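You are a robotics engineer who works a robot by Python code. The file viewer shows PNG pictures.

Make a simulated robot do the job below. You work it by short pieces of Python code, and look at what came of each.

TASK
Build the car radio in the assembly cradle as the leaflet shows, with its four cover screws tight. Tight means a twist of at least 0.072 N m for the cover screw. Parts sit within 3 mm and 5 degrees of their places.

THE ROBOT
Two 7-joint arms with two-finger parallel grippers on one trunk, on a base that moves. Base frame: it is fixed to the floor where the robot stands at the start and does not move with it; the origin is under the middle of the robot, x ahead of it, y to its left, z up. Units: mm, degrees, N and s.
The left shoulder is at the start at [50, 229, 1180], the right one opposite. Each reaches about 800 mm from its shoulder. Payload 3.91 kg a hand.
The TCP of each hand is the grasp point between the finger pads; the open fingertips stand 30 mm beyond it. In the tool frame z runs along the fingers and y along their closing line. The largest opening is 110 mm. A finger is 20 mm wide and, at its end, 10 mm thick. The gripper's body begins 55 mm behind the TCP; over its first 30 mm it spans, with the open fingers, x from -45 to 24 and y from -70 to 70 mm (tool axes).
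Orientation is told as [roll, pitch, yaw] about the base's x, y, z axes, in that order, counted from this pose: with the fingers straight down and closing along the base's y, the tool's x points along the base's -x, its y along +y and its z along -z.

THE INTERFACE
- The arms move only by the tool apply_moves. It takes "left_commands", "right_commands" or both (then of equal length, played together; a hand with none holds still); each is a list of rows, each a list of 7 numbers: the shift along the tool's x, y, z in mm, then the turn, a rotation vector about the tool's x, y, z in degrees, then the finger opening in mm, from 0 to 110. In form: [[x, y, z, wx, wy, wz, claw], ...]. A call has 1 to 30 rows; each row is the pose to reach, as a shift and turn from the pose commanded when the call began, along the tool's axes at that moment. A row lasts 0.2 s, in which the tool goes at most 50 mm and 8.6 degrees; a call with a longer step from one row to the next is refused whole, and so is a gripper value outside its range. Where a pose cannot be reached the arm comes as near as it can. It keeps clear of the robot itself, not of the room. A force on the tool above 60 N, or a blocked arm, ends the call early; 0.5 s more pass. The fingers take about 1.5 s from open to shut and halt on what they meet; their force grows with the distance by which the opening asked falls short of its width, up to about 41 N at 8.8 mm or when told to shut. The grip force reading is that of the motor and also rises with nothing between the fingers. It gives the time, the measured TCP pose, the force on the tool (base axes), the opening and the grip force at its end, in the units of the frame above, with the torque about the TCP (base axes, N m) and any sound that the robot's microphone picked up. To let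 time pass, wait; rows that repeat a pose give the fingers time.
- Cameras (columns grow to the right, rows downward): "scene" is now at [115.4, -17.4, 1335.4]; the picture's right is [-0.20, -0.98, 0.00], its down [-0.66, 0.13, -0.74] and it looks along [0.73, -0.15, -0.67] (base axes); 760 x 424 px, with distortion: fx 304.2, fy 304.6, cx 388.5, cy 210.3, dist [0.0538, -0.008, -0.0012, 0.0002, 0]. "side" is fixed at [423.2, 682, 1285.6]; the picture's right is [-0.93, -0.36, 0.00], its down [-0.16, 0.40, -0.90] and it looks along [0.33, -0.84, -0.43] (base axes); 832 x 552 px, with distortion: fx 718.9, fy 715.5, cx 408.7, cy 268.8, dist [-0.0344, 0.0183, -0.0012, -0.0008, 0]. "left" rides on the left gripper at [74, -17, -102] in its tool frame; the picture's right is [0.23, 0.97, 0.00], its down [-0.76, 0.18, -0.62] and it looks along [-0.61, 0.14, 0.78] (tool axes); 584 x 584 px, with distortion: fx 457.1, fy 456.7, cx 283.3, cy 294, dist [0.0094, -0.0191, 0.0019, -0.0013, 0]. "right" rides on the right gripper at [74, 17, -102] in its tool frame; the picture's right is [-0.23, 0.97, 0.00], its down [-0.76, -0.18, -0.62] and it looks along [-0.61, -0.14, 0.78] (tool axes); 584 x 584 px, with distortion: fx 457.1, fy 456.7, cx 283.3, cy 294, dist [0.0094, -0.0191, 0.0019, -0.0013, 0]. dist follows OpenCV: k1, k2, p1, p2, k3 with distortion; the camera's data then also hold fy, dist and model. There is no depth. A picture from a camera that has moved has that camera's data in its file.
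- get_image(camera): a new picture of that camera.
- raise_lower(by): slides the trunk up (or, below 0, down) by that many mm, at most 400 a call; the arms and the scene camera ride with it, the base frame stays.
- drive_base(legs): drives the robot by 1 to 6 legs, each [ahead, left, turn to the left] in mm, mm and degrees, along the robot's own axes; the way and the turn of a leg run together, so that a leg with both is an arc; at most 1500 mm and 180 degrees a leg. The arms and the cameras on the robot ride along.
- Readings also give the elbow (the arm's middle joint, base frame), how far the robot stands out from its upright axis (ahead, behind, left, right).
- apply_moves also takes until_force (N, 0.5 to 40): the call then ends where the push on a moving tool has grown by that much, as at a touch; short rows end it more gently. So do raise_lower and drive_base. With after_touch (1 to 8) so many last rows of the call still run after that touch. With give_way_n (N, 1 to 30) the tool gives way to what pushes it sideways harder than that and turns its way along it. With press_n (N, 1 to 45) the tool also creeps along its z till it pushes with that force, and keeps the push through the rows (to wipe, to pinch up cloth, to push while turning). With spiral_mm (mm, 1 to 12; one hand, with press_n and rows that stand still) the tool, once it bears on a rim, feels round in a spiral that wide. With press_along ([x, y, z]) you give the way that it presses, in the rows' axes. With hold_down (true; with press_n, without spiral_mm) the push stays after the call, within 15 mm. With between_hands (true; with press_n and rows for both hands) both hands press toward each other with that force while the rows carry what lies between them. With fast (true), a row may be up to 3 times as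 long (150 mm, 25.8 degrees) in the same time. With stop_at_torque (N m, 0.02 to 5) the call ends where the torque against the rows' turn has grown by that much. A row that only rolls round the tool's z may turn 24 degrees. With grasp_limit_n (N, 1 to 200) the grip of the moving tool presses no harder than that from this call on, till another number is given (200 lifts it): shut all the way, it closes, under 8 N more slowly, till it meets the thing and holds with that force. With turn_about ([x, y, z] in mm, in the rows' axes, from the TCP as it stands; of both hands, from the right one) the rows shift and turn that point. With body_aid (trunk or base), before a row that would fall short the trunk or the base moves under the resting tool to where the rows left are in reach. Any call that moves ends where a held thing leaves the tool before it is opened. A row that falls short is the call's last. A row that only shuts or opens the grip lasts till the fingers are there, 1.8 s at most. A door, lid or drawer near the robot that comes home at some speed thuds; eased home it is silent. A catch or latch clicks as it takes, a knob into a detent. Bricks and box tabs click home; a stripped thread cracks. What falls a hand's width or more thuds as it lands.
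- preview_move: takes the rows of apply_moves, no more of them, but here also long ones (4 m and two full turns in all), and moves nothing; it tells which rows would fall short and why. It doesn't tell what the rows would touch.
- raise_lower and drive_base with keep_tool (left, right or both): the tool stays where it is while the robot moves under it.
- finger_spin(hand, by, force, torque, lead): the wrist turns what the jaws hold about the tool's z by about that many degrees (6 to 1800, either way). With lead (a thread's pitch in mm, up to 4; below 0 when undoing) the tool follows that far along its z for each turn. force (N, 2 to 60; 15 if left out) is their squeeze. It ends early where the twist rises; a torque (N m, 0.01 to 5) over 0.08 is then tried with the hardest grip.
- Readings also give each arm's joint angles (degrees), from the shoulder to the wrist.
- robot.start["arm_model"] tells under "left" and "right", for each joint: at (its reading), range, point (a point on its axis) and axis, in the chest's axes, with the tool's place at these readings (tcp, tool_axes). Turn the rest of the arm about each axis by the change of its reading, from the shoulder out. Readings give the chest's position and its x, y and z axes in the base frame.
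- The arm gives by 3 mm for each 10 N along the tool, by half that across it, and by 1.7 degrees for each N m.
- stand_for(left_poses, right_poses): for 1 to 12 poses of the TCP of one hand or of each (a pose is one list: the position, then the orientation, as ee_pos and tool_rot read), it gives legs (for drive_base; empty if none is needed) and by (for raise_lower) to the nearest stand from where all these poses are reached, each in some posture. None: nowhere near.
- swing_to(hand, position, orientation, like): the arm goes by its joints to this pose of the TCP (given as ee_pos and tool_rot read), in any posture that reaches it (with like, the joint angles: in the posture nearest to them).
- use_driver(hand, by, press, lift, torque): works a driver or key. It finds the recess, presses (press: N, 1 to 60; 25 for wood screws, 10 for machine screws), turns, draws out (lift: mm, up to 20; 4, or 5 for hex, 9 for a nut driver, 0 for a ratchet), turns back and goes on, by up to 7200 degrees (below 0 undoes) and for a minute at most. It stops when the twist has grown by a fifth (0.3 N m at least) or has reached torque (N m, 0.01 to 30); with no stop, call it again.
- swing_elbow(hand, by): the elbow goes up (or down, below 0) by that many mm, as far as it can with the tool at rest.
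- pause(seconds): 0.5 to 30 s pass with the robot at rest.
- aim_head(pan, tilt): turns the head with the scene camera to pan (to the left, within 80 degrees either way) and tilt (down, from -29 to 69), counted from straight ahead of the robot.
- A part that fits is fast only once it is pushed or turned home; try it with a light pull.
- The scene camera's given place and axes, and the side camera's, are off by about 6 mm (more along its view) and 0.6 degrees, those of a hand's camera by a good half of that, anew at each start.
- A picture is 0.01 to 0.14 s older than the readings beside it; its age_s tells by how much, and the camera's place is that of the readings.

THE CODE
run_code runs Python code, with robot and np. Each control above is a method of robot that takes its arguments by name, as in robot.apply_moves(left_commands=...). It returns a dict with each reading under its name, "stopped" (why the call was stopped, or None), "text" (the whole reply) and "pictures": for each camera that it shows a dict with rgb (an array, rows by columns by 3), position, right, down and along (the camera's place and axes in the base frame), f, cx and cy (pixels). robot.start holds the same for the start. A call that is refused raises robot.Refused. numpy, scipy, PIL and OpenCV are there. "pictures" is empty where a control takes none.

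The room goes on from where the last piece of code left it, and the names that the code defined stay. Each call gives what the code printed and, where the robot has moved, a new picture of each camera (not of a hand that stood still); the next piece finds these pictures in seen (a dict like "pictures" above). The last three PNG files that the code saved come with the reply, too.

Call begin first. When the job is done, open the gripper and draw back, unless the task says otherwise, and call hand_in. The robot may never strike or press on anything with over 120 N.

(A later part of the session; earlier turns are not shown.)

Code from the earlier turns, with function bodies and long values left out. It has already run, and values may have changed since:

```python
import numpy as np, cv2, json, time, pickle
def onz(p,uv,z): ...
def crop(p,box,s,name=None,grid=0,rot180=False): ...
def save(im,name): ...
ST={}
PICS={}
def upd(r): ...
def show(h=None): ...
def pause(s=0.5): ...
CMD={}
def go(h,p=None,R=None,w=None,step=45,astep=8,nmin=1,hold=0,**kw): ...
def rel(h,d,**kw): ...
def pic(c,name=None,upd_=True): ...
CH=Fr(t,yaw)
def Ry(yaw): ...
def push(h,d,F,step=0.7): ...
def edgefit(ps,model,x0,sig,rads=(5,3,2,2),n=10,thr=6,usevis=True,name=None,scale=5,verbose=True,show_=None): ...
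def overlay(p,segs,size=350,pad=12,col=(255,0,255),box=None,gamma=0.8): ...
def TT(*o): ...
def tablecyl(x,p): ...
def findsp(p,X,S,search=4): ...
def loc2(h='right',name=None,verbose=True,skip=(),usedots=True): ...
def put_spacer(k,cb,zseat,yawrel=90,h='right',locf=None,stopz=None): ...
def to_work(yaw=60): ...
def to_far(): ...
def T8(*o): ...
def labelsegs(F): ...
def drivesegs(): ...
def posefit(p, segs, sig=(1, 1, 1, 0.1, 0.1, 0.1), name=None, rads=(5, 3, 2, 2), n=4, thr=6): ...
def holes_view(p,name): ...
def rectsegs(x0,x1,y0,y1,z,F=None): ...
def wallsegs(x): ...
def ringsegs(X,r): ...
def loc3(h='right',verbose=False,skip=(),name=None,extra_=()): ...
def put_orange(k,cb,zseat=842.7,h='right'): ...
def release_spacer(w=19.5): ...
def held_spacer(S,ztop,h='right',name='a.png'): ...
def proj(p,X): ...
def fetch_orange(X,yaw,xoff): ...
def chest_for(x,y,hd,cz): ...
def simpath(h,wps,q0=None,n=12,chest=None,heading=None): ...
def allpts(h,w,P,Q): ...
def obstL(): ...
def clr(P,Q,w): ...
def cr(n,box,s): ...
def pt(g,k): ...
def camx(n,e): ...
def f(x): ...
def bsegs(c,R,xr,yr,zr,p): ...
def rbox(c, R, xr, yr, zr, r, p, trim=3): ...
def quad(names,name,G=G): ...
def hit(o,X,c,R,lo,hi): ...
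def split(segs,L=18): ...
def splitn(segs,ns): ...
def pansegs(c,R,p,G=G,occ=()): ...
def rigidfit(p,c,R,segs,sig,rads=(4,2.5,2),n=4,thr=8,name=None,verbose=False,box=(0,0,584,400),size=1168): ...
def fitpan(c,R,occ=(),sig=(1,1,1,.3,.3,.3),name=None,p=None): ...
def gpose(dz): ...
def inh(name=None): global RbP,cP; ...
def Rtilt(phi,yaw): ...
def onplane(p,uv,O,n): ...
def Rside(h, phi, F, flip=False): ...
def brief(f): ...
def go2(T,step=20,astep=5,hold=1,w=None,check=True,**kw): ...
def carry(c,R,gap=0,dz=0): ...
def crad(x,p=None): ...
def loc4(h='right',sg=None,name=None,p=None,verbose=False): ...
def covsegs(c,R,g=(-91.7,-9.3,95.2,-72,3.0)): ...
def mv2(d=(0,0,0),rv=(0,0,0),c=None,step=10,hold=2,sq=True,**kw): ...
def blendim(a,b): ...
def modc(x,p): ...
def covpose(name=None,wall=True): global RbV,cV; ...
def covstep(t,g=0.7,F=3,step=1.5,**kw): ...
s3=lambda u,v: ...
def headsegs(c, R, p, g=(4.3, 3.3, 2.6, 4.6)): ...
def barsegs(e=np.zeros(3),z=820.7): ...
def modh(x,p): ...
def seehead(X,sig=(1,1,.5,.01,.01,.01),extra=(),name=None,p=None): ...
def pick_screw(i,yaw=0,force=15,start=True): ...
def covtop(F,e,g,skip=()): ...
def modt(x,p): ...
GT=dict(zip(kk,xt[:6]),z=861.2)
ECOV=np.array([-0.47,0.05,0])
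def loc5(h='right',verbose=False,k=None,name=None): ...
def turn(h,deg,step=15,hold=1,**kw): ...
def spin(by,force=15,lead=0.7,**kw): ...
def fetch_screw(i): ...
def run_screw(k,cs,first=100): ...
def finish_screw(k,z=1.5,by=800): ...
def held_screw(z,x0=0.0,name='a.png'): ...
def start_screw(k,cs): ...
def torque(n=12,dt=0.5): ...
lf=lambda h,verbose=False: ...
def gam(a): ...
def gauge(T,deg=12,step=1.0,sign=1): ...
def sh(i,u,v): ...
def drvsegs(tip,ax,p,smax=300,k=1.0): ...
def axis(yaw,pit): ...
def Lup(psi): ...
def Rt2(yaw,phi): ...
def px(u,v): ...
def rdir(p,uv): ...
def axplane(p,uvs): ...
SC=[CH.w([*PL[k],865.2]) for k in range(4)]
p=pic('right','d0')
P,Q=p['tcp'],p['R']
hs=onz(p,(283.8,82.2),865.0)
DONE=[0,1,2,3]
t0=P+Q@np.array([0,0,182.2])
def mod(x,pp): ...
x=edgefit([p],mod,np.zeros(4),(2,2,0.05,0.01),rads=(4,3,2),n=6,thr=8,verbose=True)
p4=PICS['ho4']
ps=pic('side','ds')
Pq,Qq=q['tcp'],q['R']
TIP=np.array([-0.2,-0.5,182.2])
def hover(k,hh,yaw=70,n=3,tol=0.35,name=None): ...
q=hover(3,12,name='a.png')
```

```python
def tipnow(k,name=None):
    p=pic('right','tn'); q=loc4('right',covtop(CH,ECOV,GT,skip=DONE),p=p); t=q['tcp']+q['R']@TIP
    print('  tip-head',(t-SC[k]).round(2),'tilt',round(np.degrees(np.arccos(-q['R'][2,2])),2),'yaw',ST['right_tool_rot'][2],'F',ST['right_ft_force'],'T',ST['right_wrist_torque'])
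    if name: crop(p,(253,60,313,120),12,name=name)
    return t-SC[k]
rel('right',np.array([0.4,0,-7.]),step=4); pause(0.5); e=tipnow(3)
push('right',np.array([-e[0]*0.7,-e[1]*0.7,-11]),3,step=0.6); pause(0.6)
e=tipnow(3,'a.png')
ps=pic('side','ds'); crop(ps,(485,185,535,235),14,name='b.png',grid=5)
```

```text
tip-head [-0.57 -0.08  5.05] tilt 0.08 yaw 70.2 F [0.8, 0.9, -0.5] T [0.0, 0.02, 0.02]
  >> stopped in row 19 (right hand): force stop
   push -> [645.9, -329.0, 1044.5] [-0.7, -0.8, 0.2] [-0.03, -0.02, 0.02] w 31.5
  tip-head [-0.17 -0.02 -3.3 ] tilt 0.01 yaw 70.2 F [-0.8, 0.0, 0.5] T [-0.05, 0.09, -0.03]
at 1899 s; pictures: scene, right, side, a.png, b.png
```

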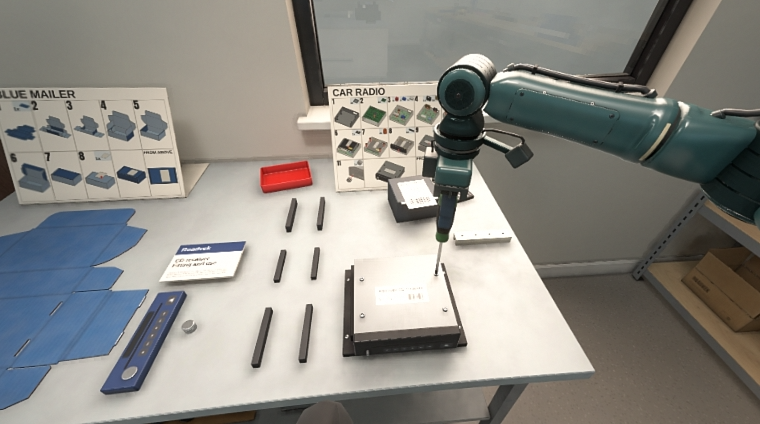

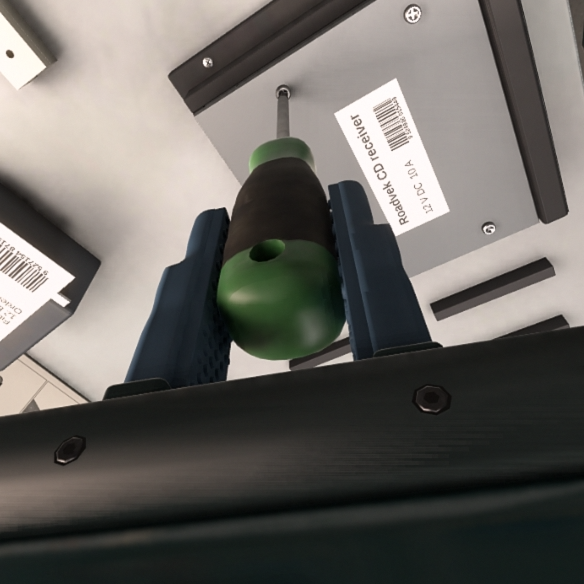

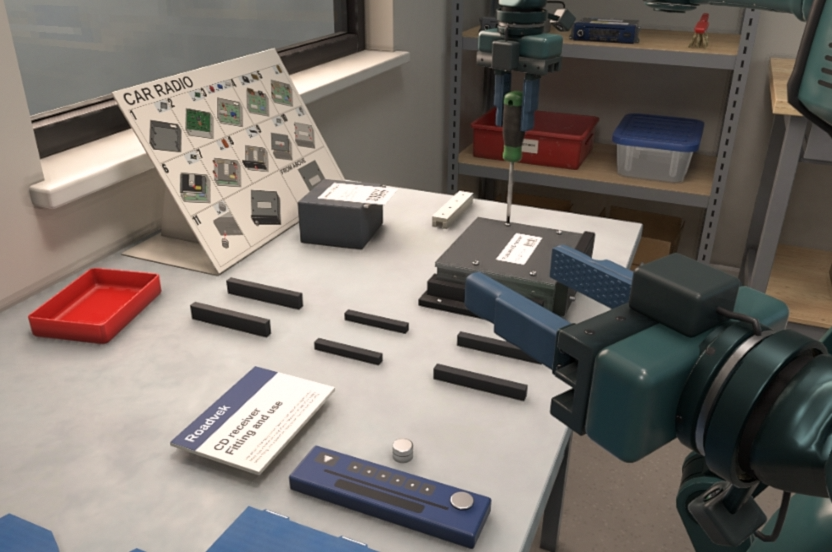

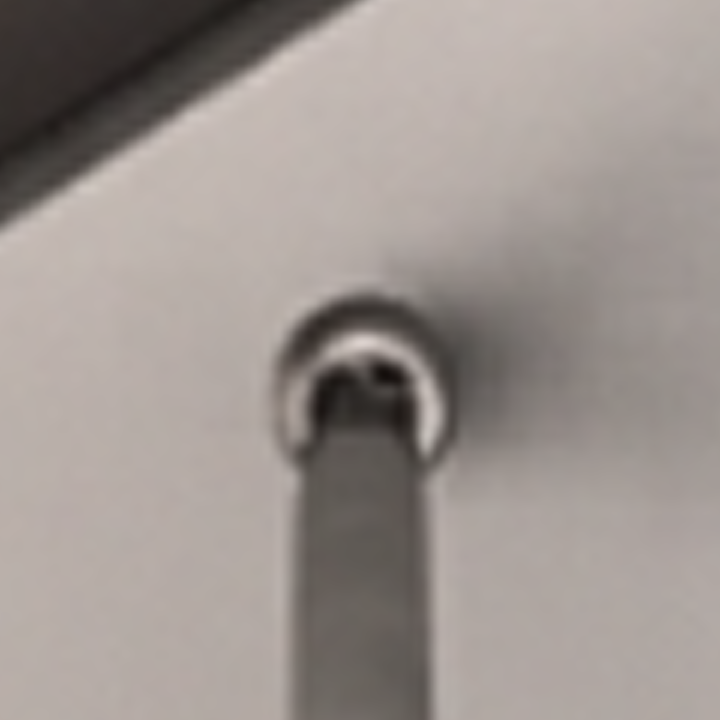

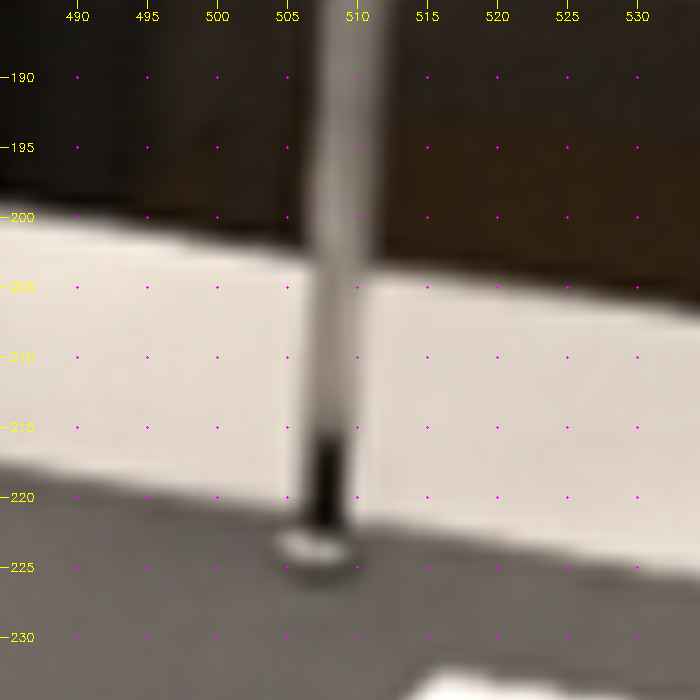

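```python
def snd(r): return [l for l in r['text'].split('\n') if any(w in l.lower() for w in('sound','heard','crack','click'))]
def twist(deg,T=None,step=1.0,press=10,hold=0,show_=True):
    y0=ST['right_tool_rot'][2]; n=max(1,int(round(abs(deg)/step)))
    rows=[[0,0,0,0,0,float(deg*(i+1)/n),0] for i in range(n)]; rows+=[rows[-1]]*hold
    kw=dict(press_n=press)
    if T: kw['stop_at_torque']=T
    r=robot.apply_moves(right_commands=rows,**kw); upd(r); CMD.pop('right',None)
    d=(y0-ST['right_tool_rot'][2]+180)%360-180
    if show_: print('  ask',deg,'lim',T,'turned',round(d,1),'yaw',ST['right_tool_rot'][2],'z',ST['right_ee_pos'][2],'T',ST['right_wrist_torque'],'F',ST['right_ft_force'],'|',(r['stopped'] or '-')[:90],snd(r))
    return r,d
r,d=twist(0,hold=5); print(r['text'])
for i in range(4):
    r,d=twist(3,T=0.1,hold=2)
    if r['stopped']: break
print(r['text'])
e=tipnow(3,'a.png')
```

```text
ask 0 lim None turned 0.0 yaw 70.2 z 1043.8 T [-0.14, 0.17, 0.01] F [-1.6, -0.4, 9.0] | - []
clock: 1900.5
left_ee_pos: [472.2, 327.0, 1101.2]
left_tool_rot: [111.3, -89.5, -145.0]
left_ft_force: [1.1, 0.0, 0.8]
left_mean force: [0.06, 0.07, 0.23]
left_wrist_torque: [0.01, 0.05, 0.02]
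left_width: 55.4
left_gripper_force: 0.1
left_joint angles: [61.1, 119.6, -97.4, 105.7, -148.4, -58.8, -132.8]
left_elbow: [84.2, 339.9, 1269.9]
right_ee_pos: [646.7, -329.4, 1043.8]
right_tool_rot: [-0.1, 0.1, 70.2]
right_ft_force: [-1.6, -0.4, 9.0]
right_mean force: [-0.68, -0.4, 7.75]
right_wrist_torque: [-0.14, 0.17, 0.01]
right_width: 31.5
right_gripper_force: 41.2
right_joint angles: [88.5, 36.9, -83.2, 93.1, 89.1, -96.0, -14.2]
right_elbow: [462.1, -565.7, 1202.2]
right joints allow a turn about the tool's z of: [180.0, -150.0]
trunk travel left (down, up): [-428.0, 75.0]
robot x, y, heading: [152.8, -168.1, 0.2]
stands out: [553.0, 295.0, 658.0, 464.0]
chest position: [153.6, -166.5, 1208.2]
chest axes: [[1.0, -0.0006, 0.0008], [0.0006, 1.0, -0.0002], [-0.0008, 0.0002, 1.0]]
head pan, tilt: [-8.0, 40.1]
stops so far: 1
  ask 3 lim 0.1 turned 2.9 yaw 67.3 z 1043.8 T [-0.09, 0.12, 0.01] F [-1.2, -0.3, 8.0] | - []
  ask 3 lim 0.1 turned 2.8 yaw 64.5 z 1043.8 T [-0.09, 0.12, -0.02] F [-0.6, -0.2, 8.2] | - []
  ask 3 lim 0.1 turned 3.5 yaw 61.0 z 1043.8 T [-0.09, 0.17, 0.0] F [-1.1, -1.4, 9.2] | - []
  ask 3 lim 0.1 turned 2.5 yaw 58.5 z 1043.8 T [-0.08, 0.11, 0.0] F [-0.1, -0.8, 8.2] | - []
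clock: 1905.7
left_ee_pos: [472.1, 327.1, 1101.3]
left_tool_rot: [110.5, -89.5, -144.2]
left_ft_force: [0.3, 0.7, 0.1]
left_mean force: [-0.18, 0.24, -0.12]
left_wrist_torque: [-0.04, -0.03, -0.01]
left_width: 55.4
left_gripper_force: 0.0
left_joint angles: [61.1, 119.6, -97.4, 105.7, -148.5, -58.8, -132.8]
left_elbow: [84.2, 339.9, 1269.9]
right_ee_pos: [646.8, -329.2, 1043.8]
right_tool_rot: [-0.1, 0.1, 58.5]
right_ft_force: [-0.1, -0.8, 8.2]
right_mean force: [-1.27, -0.83, 8.58]
right_wrist_torque: [-0.08, 0.11, 0.0]
right_width: 31.5
right_gripper_force: 41.2
right_joint angles: [88.1, 36.9, -82.7, 93.1, 88.8, -96.3, -2.3]
right_elbow: [463.6, -565.5, 1201.3]
right joints allow a turn about the tool's z of: [170.0, -170.0]
trunk travel left (down, up): [-428.0, 75.0]
robot x, y, heading: [152.8, -168.1, 0.2]
stands out: [552.0, 295.0, 658.0, 464.0]
chest position: [153.6, -166.5, 1208.2]
chest axes: [[1.0, -0.0006, 0.0008], [0.0006, 1.0, -0.0002], [-0.0008, 0.0002, 1.0]]
head pan, tilt: [-8.0, 40.1]
stops so far: 1
  tip-head [-0.02  0.   -3.58] tilt 0.06 yaw 58.5 F [-0.1, -0.8, 8.2] T [-0.08, 0.11, 0.0]
at 1906 s; pictures: scene, right, left, side, a.png
```

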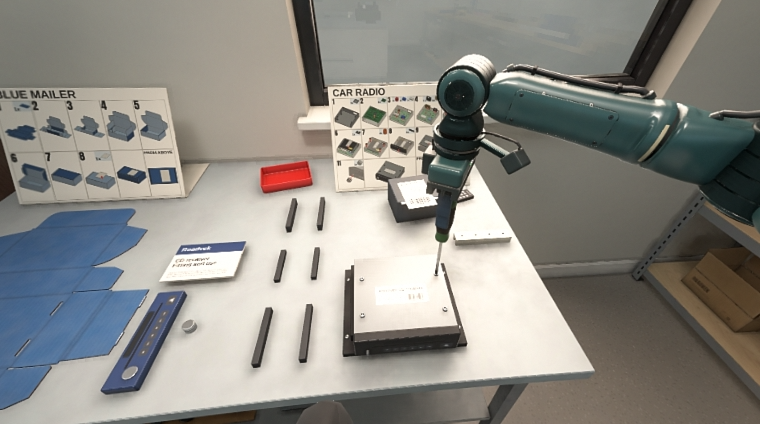

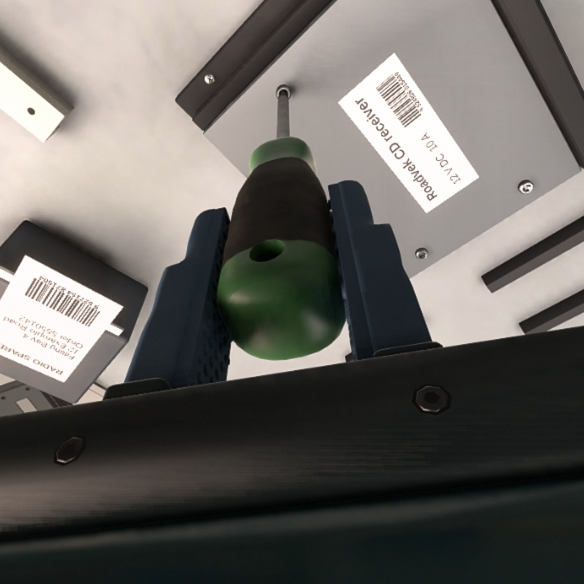

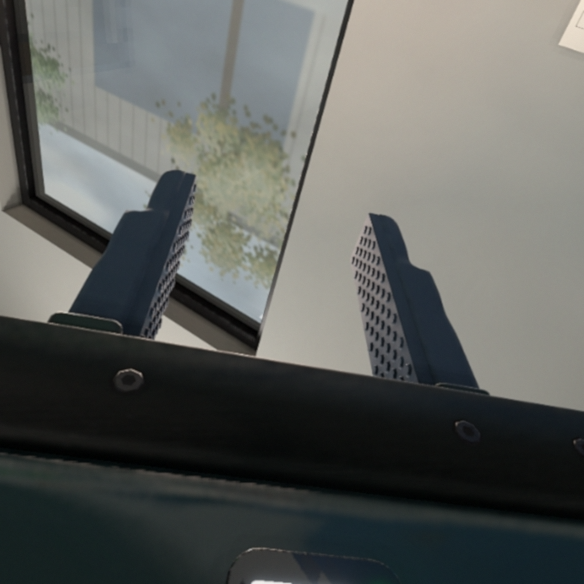

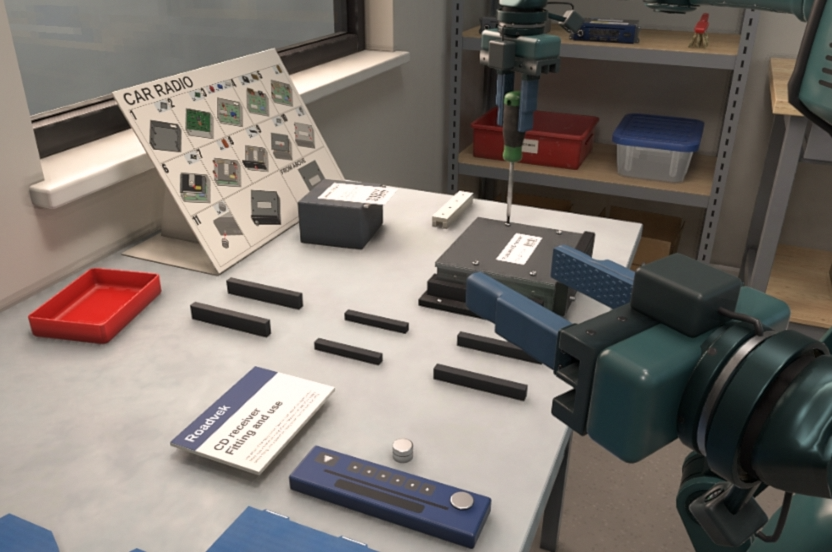

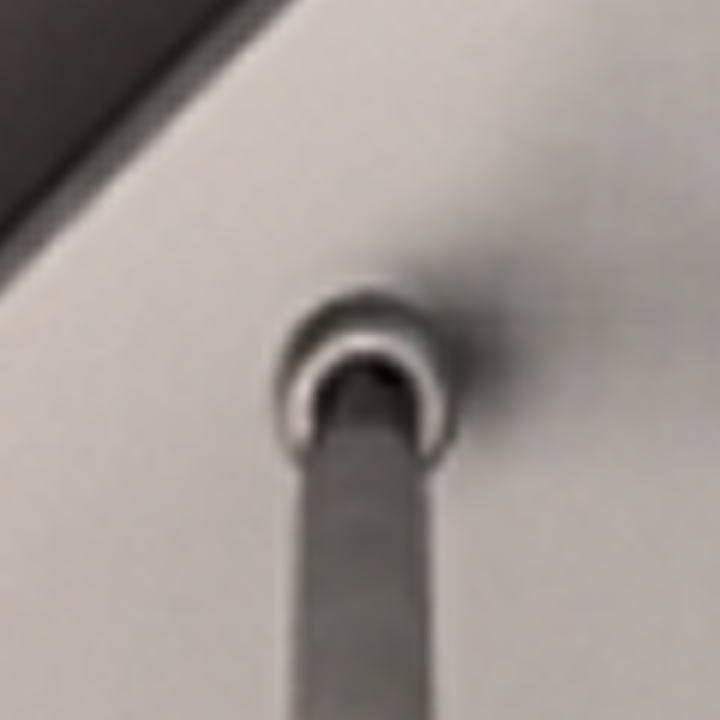

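```python
def meanT(n=6):
    v=[]
    for i in range(n): pause(0.5); v.append(ST['right_wrist_torque'][2])
    print('  static Tz',v,'mean',round(float(np.mean(v)),3),'F',ST['right_ft_force']); return np.mean(v)
r,d=twist(28,T=0.05)
meanT(6)
e=tipnow(3,'a.png')
```

```text
ask 28 lim 0.05 turned 15.0 yaw 43.5 z 1045.9 T [0.03, 0.09, 0.0] F [-0.4, -0.6, -0.2] | stopped in row 16 (right hand): the torque grew by the amount asked; the commanded pose is []
  static Tz [0.0, 0.0, -0.03, -0.04, 0.01, -0.02] mean -0.013 F [0.4, -0.5, -0.2]
  tip-head [-0.1  -0.1  -3.23] tilt 0.19 yaw 43.5 F [0.4, -0.5, -0.2] T [0.01, 0.13, -0.02]
at 1915 s; pictures: scene, right, left, side, a.png
```

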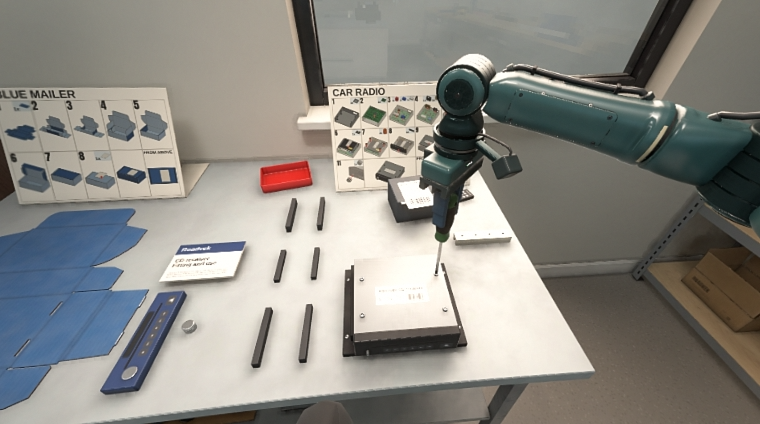

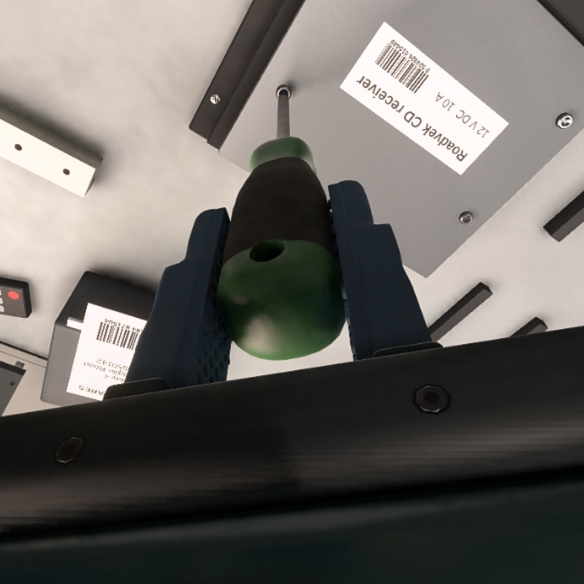

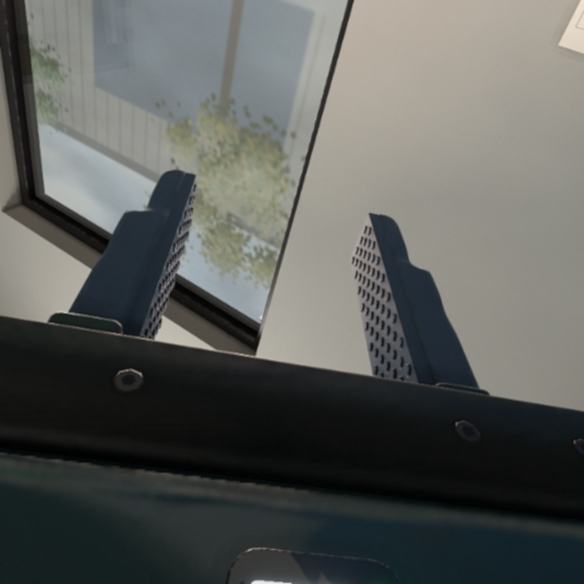

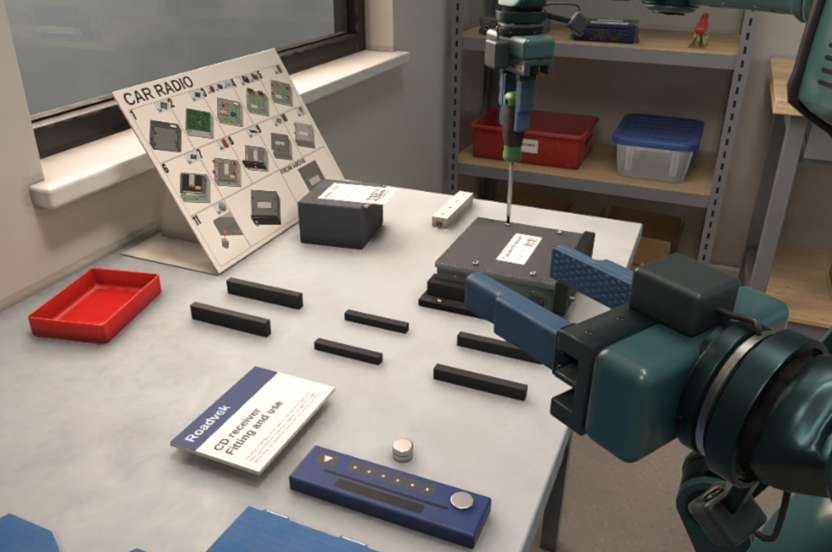

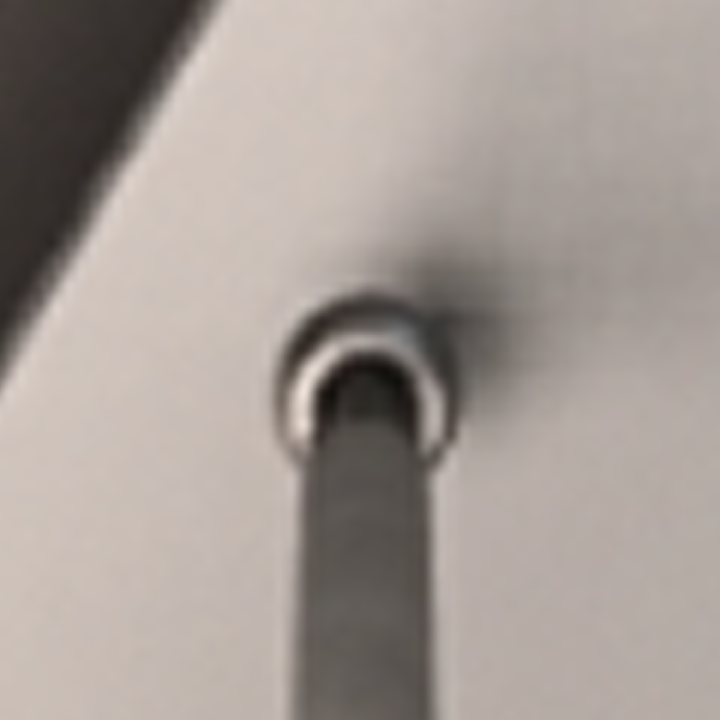

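```python
twist(0,hold=7,press=12); r,d=twist(28,T=0.08,press=12); print(r['stopped'])
meanT(3)
if r['stopped']:
    twist(0,hold=7,press=12); r,d=twist(28,T=0.10,press=12); meanT(3)
e=tipnow(3,'a.png')
```

```text
ask 0 lim None turned 0.0 yaw 43.5 z 1044.4 T [-0.13, 0.22, 0.04] F [-1.5, -0.9, 11.0] | - []
  ask 28 lim 0.08 turned 11.4 yaw 32.1 z 1044.6 T [0.02, 0.1, 0.0] F [-0.9, 0.4, -0.4] | stopped in row 13 (right hand): the torque grew by the amount asked; the commanded pose is []
stopped in row 13 (right hand): the torque grew by the amount asked; the commanded pose is now the measured one
  static Tz [0.02, 0.05, -0.03] mean 0.013 F [-1.5, 0.2, 0.0]
  ask 0 lim None turned 0.0 yaw 32.1 z 1044.5 T [-0.07, 0.29, 0.0] F [-2.9, -1.1, 10.1] | - []
  ask 28 lim 0.1 turned 21.6 yaw 10.5 z 1044.5 T [-0.01, 0.13, 0.04] F [-0.8, -0.1, -1.1] | stopped in row 24 (right hand): the torque grew by the amount asked; the commanded pose is []
  static Tz [0.03, 0.02, 0.03] mean 0.027 F [-0.8, -0.2, -0.8]
  tip-head [-0.01 -0.22 -3.24] tilt 0.45 yaw 10.5 F [-0.8, -0.2, -0.8] T [0.02, 0.16, 0.03]
at 1936 s; pictures: scene, right, side, a.png
```

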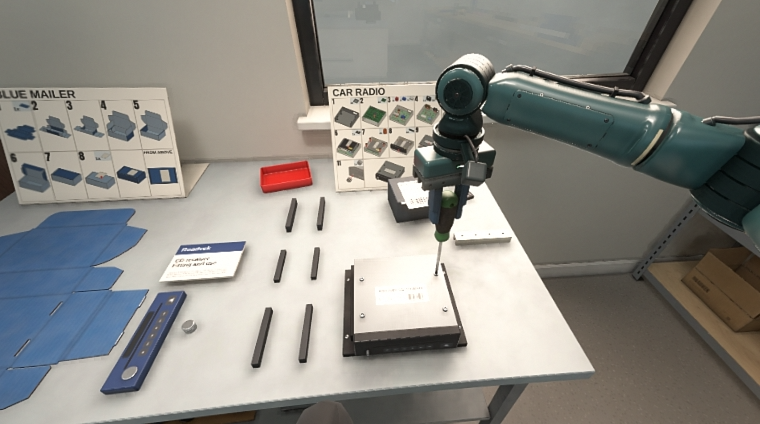

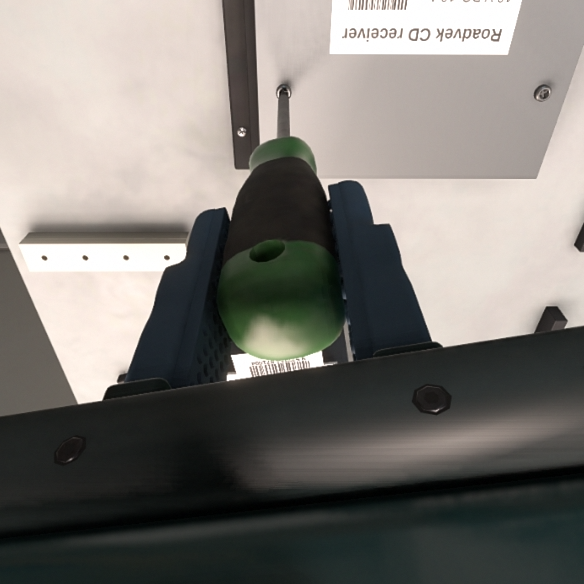

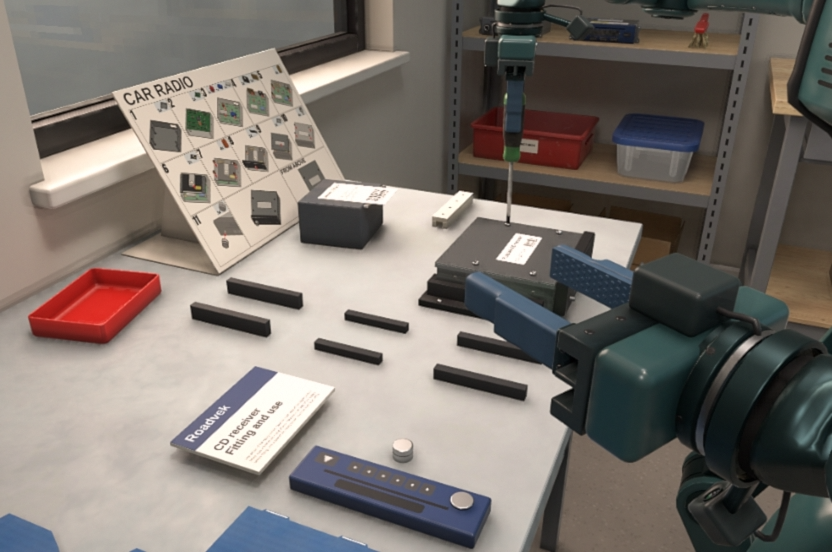

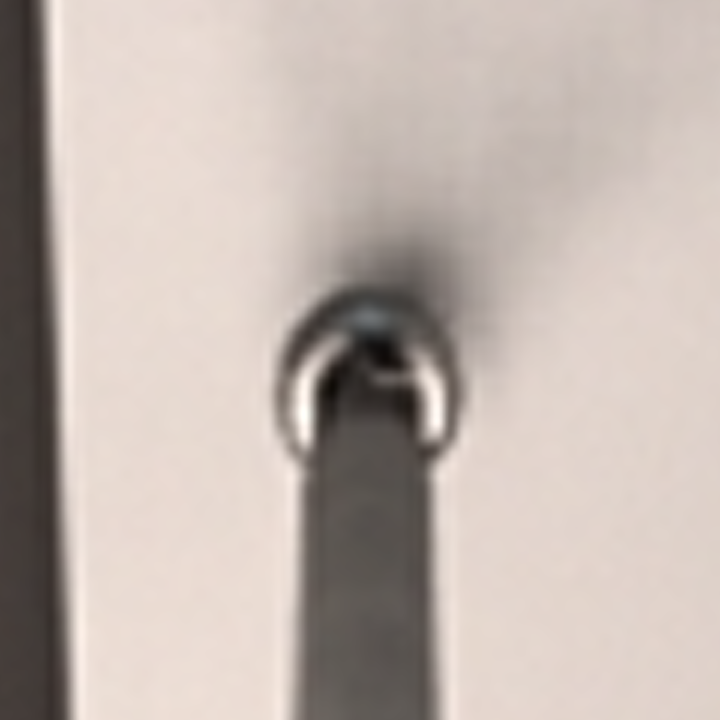

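```python
twist(0,hold=7,press=12); r,d=twist(12,T=0.08,press=12); meanT(4)
twist(0,hold=7,press=12); r,d=twist(12,T=0.095,press=12); meanT(4)
```

```text
ask 0 lim None turned 0.0 yaw 10.5 z 1044.3 T [-0.09, 0.3, 0.05] F [-1.2, -1.1, 9.9] | - []
  ask 12 lim 0.08 turned 1.0 yaw 9.5 z 1044.3 T [0.01, 0.11, 0.05] F [-1.1, 0.1, -0.3] | stopped in row 3 (right hand): the torque grew by the amount asked; the commanded pose is  []
  static Tz [0.01, 0.03, 0.02, 0.04] mean 0.025 F [-0.5, 0.9, -0.6]
  ask 0 lim None turned 0.2 yaw 9.3 z 1044.3 T [-0.1, 0.19, -0.02] F [-1.2, 0.5, 10.9] | - []
  ask 12 lim 0.095 turned 1.7 yaw 7.6 z 1044.3 T [0.02, 0.09, 0.03] F [-0.9, 0.2, -1.5] | stopped in row 3 (right hand): the torque grew by the amount asked; the commanded pose is  []
  static Tz [0.04, 0.02, 0.0, 0.05] mean 0.028 F [-0.5, 0.0, -0.6]
at 1946 s; pictures: scene, side
```

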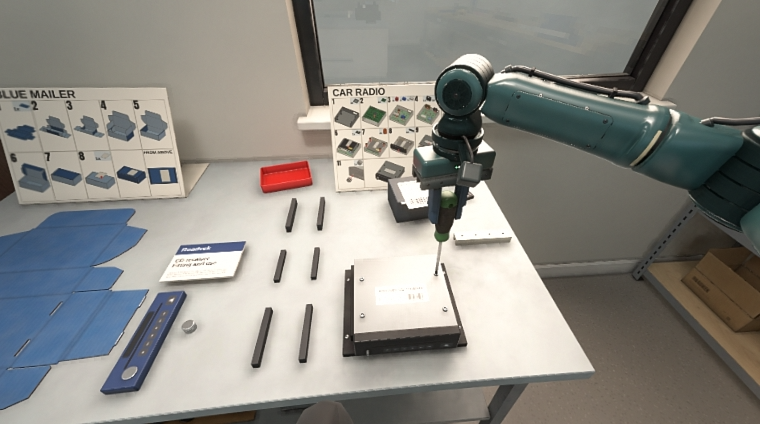

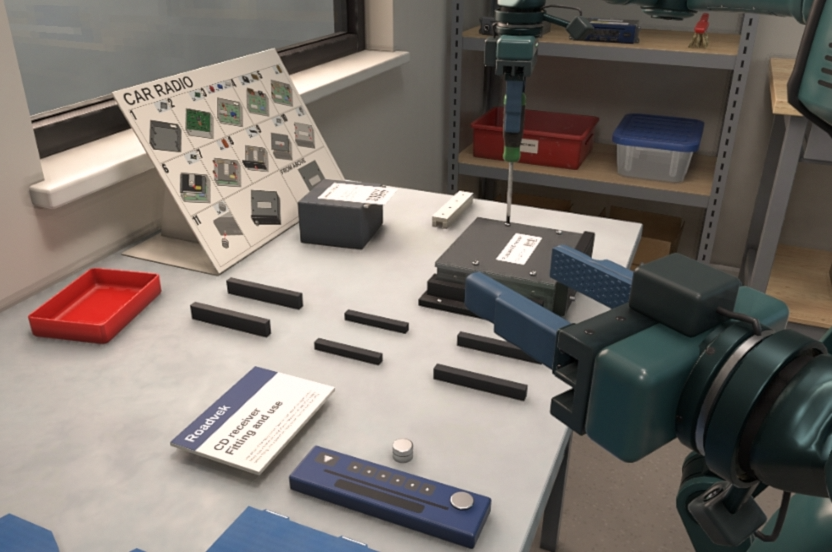

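```python
turn('right',-4,step=2)
rel('right',np.array([0,0,6.]),step=2); rel('right',np.array([0,0,16.]),step=8)
def headview(k,q,S=12,N=360):
    # top view of head in base axes: up = +x, left = +y
    g=(np.arange(N)-N/2+.5)*S/N; X,Y=np.meshgrid(-g,-g,indexing='ij')
    pts=np.stack([SC[k][0]+X,SC[k][1]+Y,np.full_like(X,864.0)],-1).reshape(-1,3)
    uv=np.array(proj(q,pts)).reshape(N,N,2).astype(np.float32)
    return cv2.remap(q['rgb'],uv[...,0],uv[...,1],cv2.INTER_CUBIC)
ims=[]; HV={}
for k in (3,1,0,2):
    q=hover(k,26,yaw=100,n=0); HV[k]=q; ims.append(headview(k,q))
save(np.hstack(ims),'a.png'); show('right')
```

```text
right pos [647.7, -327.7, 1045.3] rot [-0.6, 0.2, 11.7] F [-0.7, -0.7, 0.4] T [0.0, 0.17, -0.03] w 31.5 gf 41.1 q [86.0, 36.2, -79.7, 93.0, 86.8, -98.4, 44.6]
  k 3 tip err [-0.26  0.42 -1.71] tilt 0.18
  k 1 tip err [-1.09  0.88  0.2 ] tilt 0.2
  k 0 tip err [-2.66  0.37  0.35] tilt 0.22
  k 2 tip err [1.03 0.5  0.06] tilt 0.14
right pos [653.6, -176.4, 1073.3] rot [-0.2, 0.1, 100.0] F [-0.3, 0.3, 0.4] T [0.01, 0.02, -0.01] w 31.5 gf 40.9 q [90.2, 11.4, -80.0, 77.1, 87.7, -99.8, -34.6]
at 1963 s; pictures: scene, right, side, a.png
```

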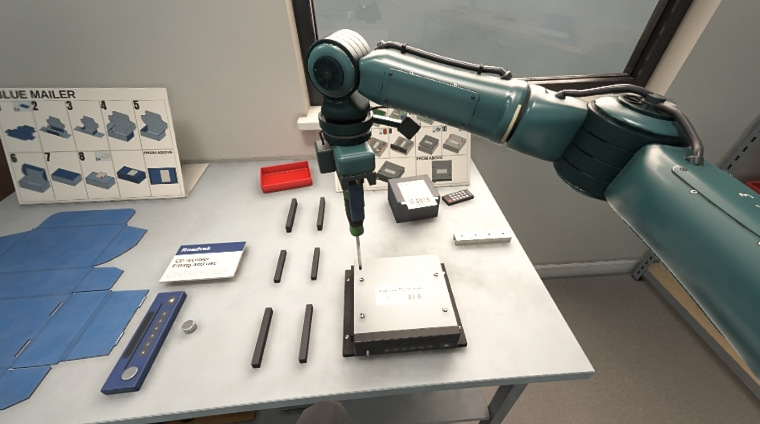

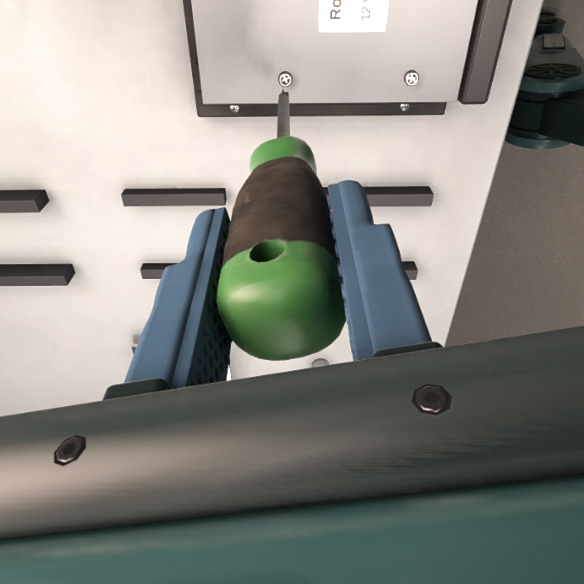

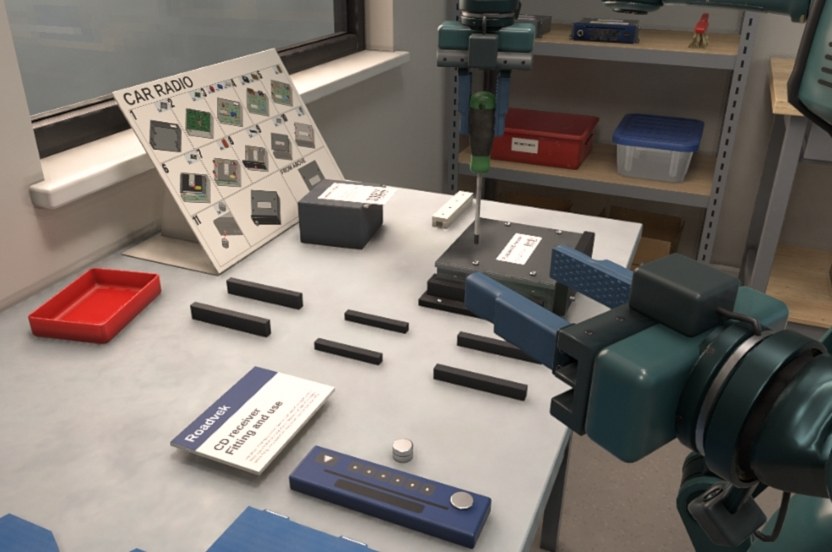

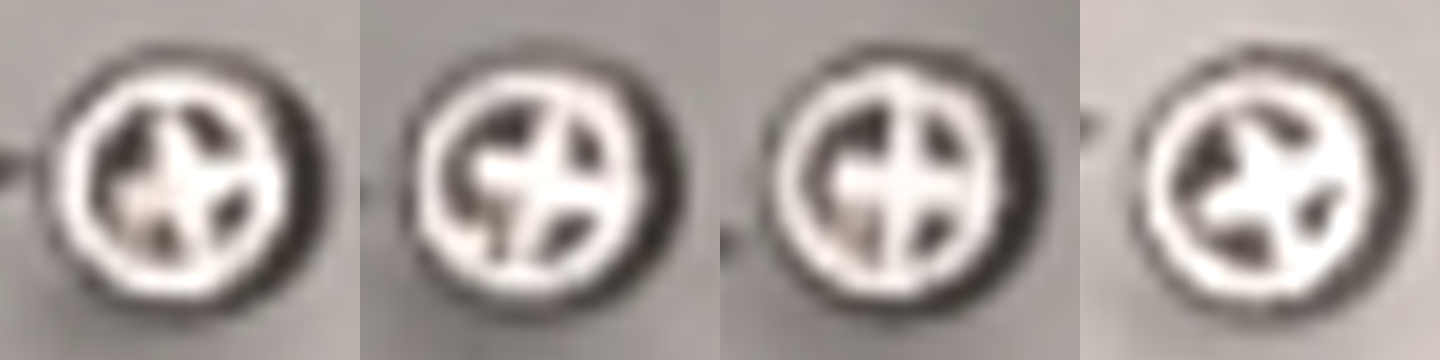

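```python
def engage(k,yaw,name='a.png'):
    hover(k,22,yaw=yaw,n=0)
    hover(k,6,yaw=yaw,n=2,tol=0.6)
    e=tipnow(k)
    push('right',np.array([-e[0]*0.7,-e[1]*0.7,-12]),3,step=0.6); pause(0.6)
    return tipnow(k,name)
e=engage(0,87)
```

```text
k 0 tip err [-1.13  0.13  0.45] tilt 0.07
  k 0 tip err [-2.26  0.55 -1.39] tilt 0.05
  k 0 tip err [-0.19  0.38  0.28] tilt 0.07
  tip-head [-0.16  0.41  6.23] tilt 0.06 yaw 87.0 F [-0.5, 0.4, -0.4] T [-0.03, 0.02, 0.0]
  >> stopped in row 18 (right hand): force stop
   push -> [572.7, -175.4, 1044.7] [0.0, 0.3, -0.3] [0.03, 0.0, 0.02] w 31.5
  tip-head [ 0.33 -0.12 -2.13] tilt 0.46 yaw 86.9 F [0.6, 1.0, 1.5] T [0.15, -0.01, 0.01]
at 1974 s; pictures: scene, right, side, a.png
```

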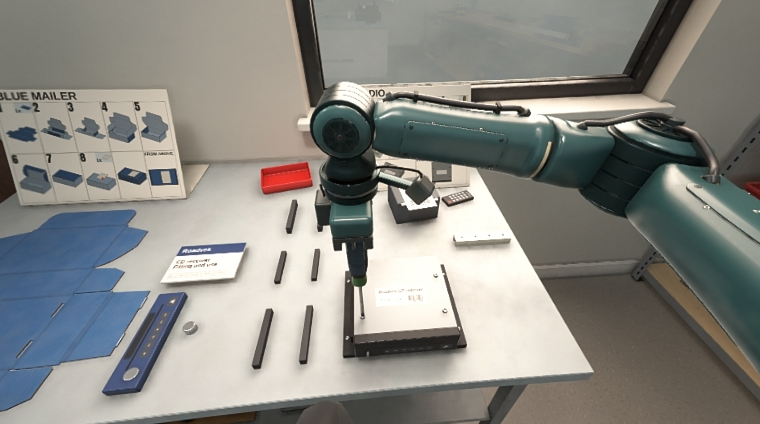

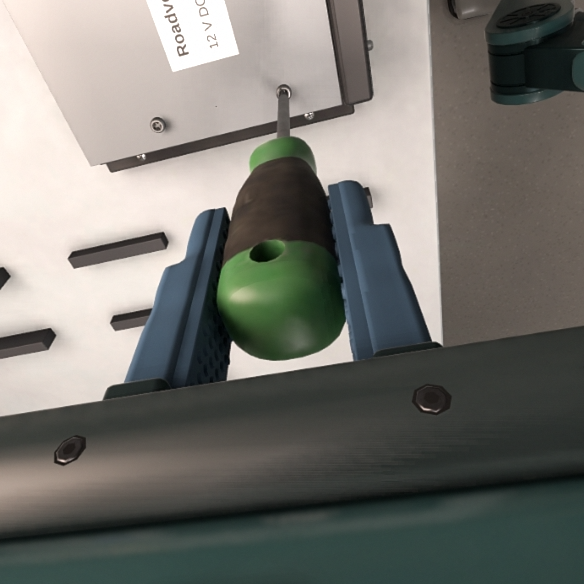

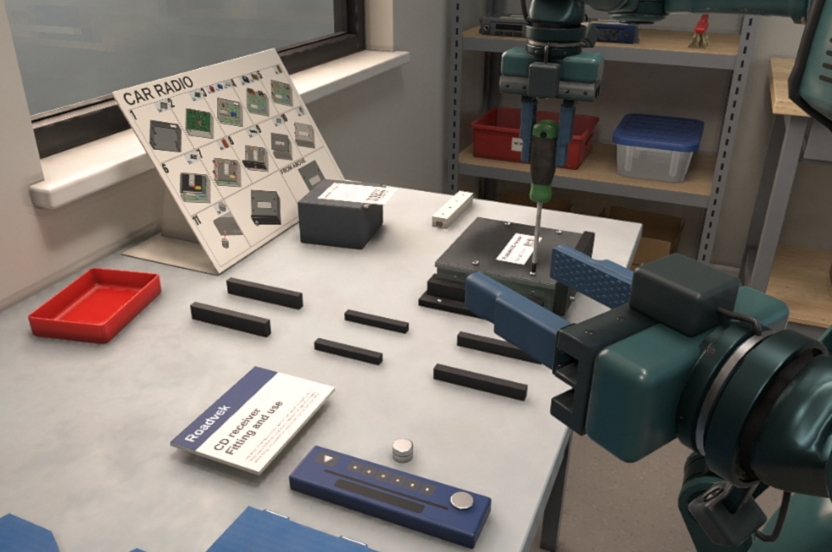

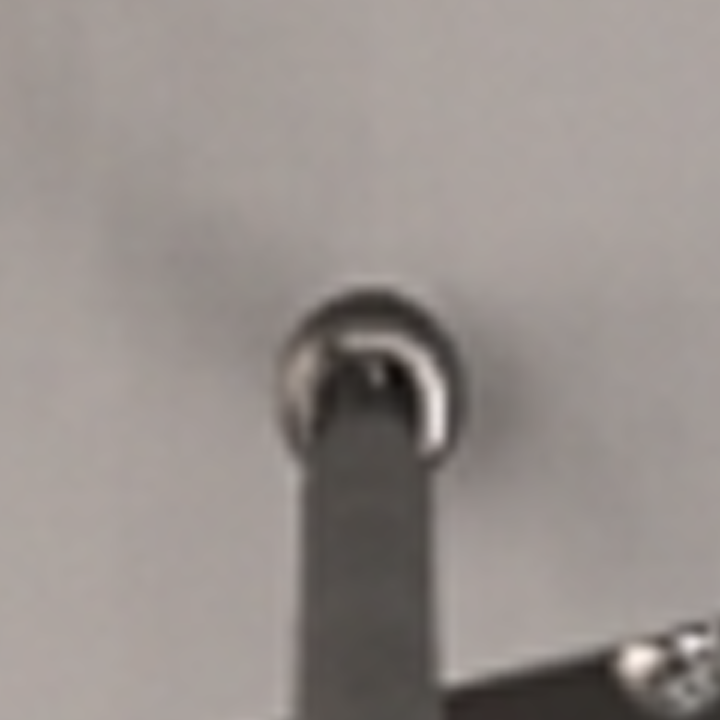

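```python
def tighten(k,T=0.10):
    tot=0
    for i in range(4):
        r,d=twist(28,T=T,press=12); tot+=d
        if r['stopped']: break
        if i==0: 
            # keep the baseline honest: relax the twist before going on
            pass
        twist(-2,press=12,show_=False,hold=1); tot-=2
        e=tipnow(k)
        if e[2]>-2.3: print('tip has risen'); break
    print('total',round(tot,1)); return r
twist(0,hold=8,press=12); e=tipnow(0)
if e[2]<-2.7:
    r=tighten(0); meanT(3); e=tipnow(0,'a.png')
```

```text
ask 0 lim None turned 0.0 yaw 86.9 z 1044.4 T [0.16, 0.0, 0.04] F [0.5, 0.9, 10.5] | - []
  tip-head [ 0.3   0.38 -3.28] tilt 0.57 yaw 86.9 F [0.5, 0.9, 10.5] T [0.16, 0.0, 0.04]
  ask 28 lim 0.1 turned 27.5 yaw 59.4 z 1044.4 T [0.18, -0.1, -0.01] F [0.0, 1.3, 10.1] | - []
  tip-head [ 0.2  -0.06 -3.12] tilt 0.33 yaw 61.1 F [-0.2, 1.2, 12.3] T [0.16, 0.04, -0.01]
  ask 28 lim 0.1 turned 27.7 yaw 33.4 z 1043.6 T [0.23, -0.11, 0.09] F [0.4, 0.4, 10.8] | - []
  tip-head [ 0.37 -0.27 -3.64] tilt 0.36 yaw 35.0 F [0.3, -0.8, 11.7] T [0.06, -0.06, 0.0]
  ask 28 lim 0.1 turned 25.7 yaw 9.3 z 1043.6 T [0.04, 0.0, 0.04] F [-0.9, -0.6, -0.2] | stopped in row 28 (right hand): the torque grew by the amount asked; the commanded pose is []
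total 76.9
  static Tz [-0.02, 0.04, 0.04] mean 0.02 F [-0.9, -0.2, -0.1]
  tip-head [ 0.09 -0.39 -3.52] tilt 0.4 yaw 9.3 F [-0.9, -0.2, -0.1] T [0.04, 0.06, 0.04]
at 2004 s; pictures: scene, right, side, a.png
```

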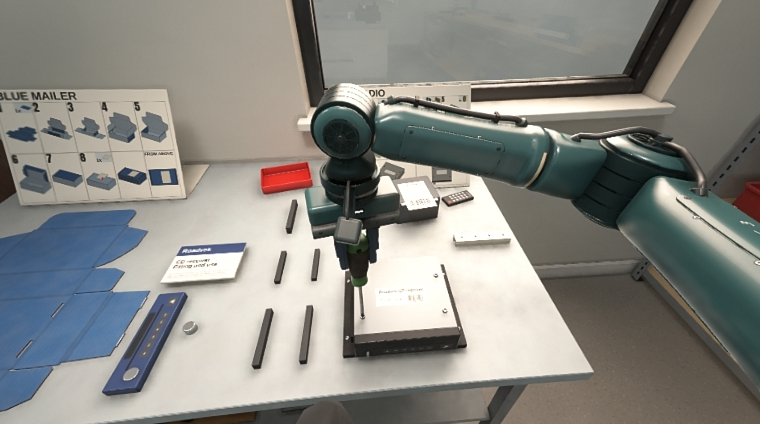

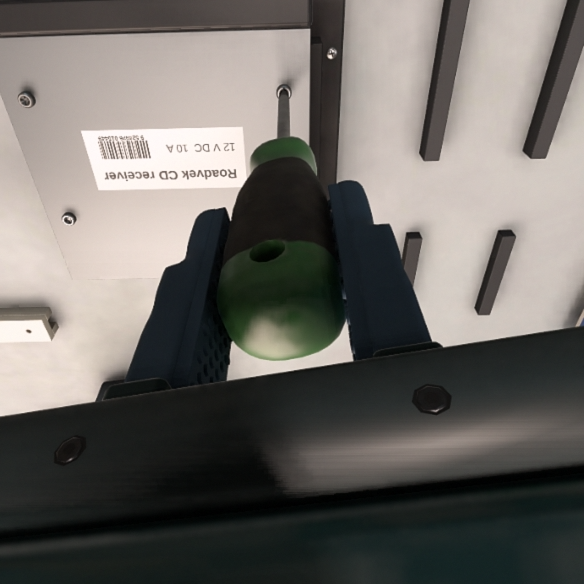

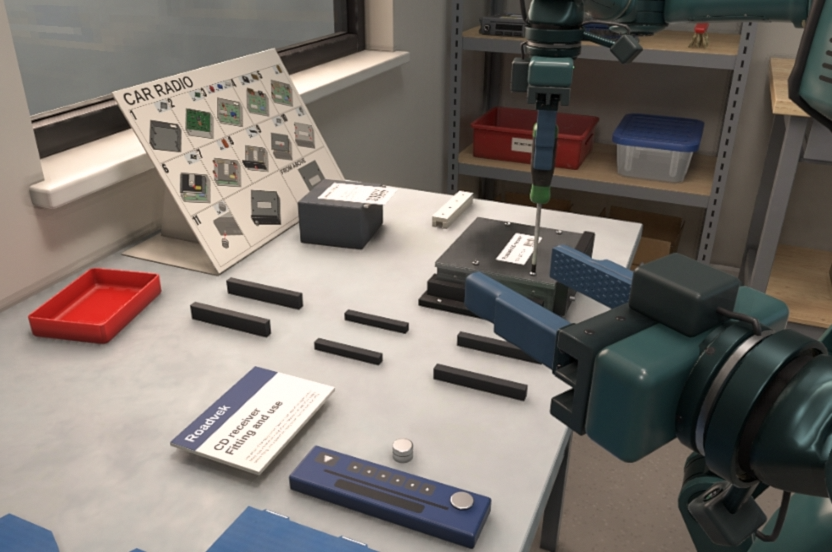

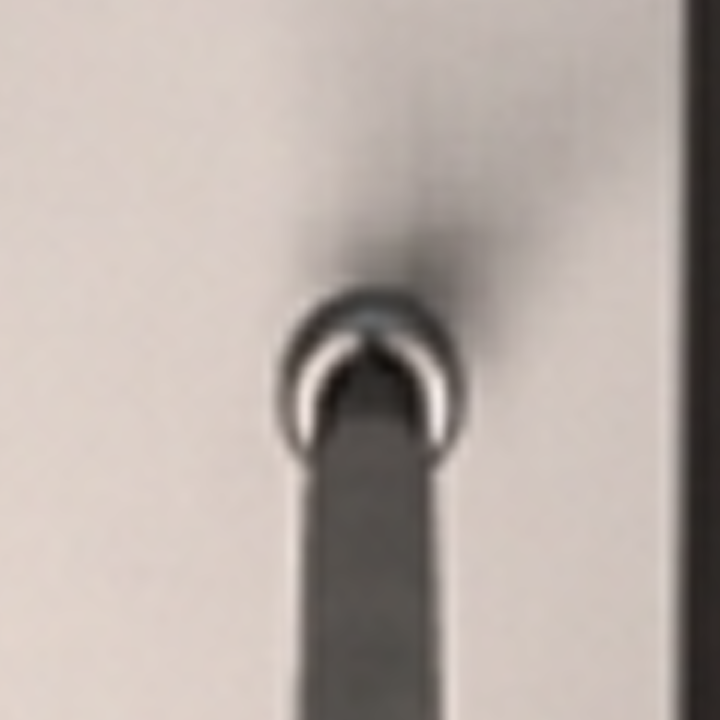

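```python
def confirm():
    twist(0,hold=7,press=12,show_=False); r,d=twist(10,T=0.09,press=12); return bool(r['stopped']),d
def drawout():
    turn('right',-4,step=2); rel('right',np.array([0,0,6.]),step=2); rel('right',np.array([0,0,18.]),step=8)
print(confirm())
drawout()
e=engage(2,114)
```

```text
ask 10 lim 0.09 turned 2.6 yaw 6.7 z 1044.0 T [0.03, 0.09, 0.03] F [-0.6, 0.8, 0.2] | stopped in row 4 (right hand): the torque grew by the amount asked; the commanded pose is  []
(True, 2.5999999999999943)
right pos [572.1, -174.0, 1044.0] rot [0.2, -0.2, 10.5] F [0.1, 0.5, -1.5] T [0.02, -0.03, 0.05] w 31.5 gf 41.0 q [82.8, 16.4, -77.8, 98.3, 84.5, -100.8, 70.1]
  k 2 tip err [-0.98 -0.01 -0.56] tilt 0.09
  k 2 tip err [-1.59  0.06  0.36] tilt 0.07
  k 2 tip err [-0.47  1.04  0.16] tilt 0.07
  k 2 tip err [ 0.39 -0.31 -0.01] tilt 0.07
  tip-head [ 0.47 -0.28  5.91] tilt 0.07 yaw 113.9 F [0.7, 0.4, 0.0] T [-0.04, 0.02, -0.02]
  >> stopped in row 20 (right hand): force stop
   push -> [653.7, -177.3, 1044.4] [0.6, 0.0, 0.4] [0.02, 0.0, 0.0] w 31.4
  tip-head [ 0.24  0.29 -3.22] tilt 0.14 yaw 113.9 F [0.3, -0.1, -0.2] T [0.02, 0.02, -0.02]
at 2023 s; pictures: scene, right, side, a.png
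```

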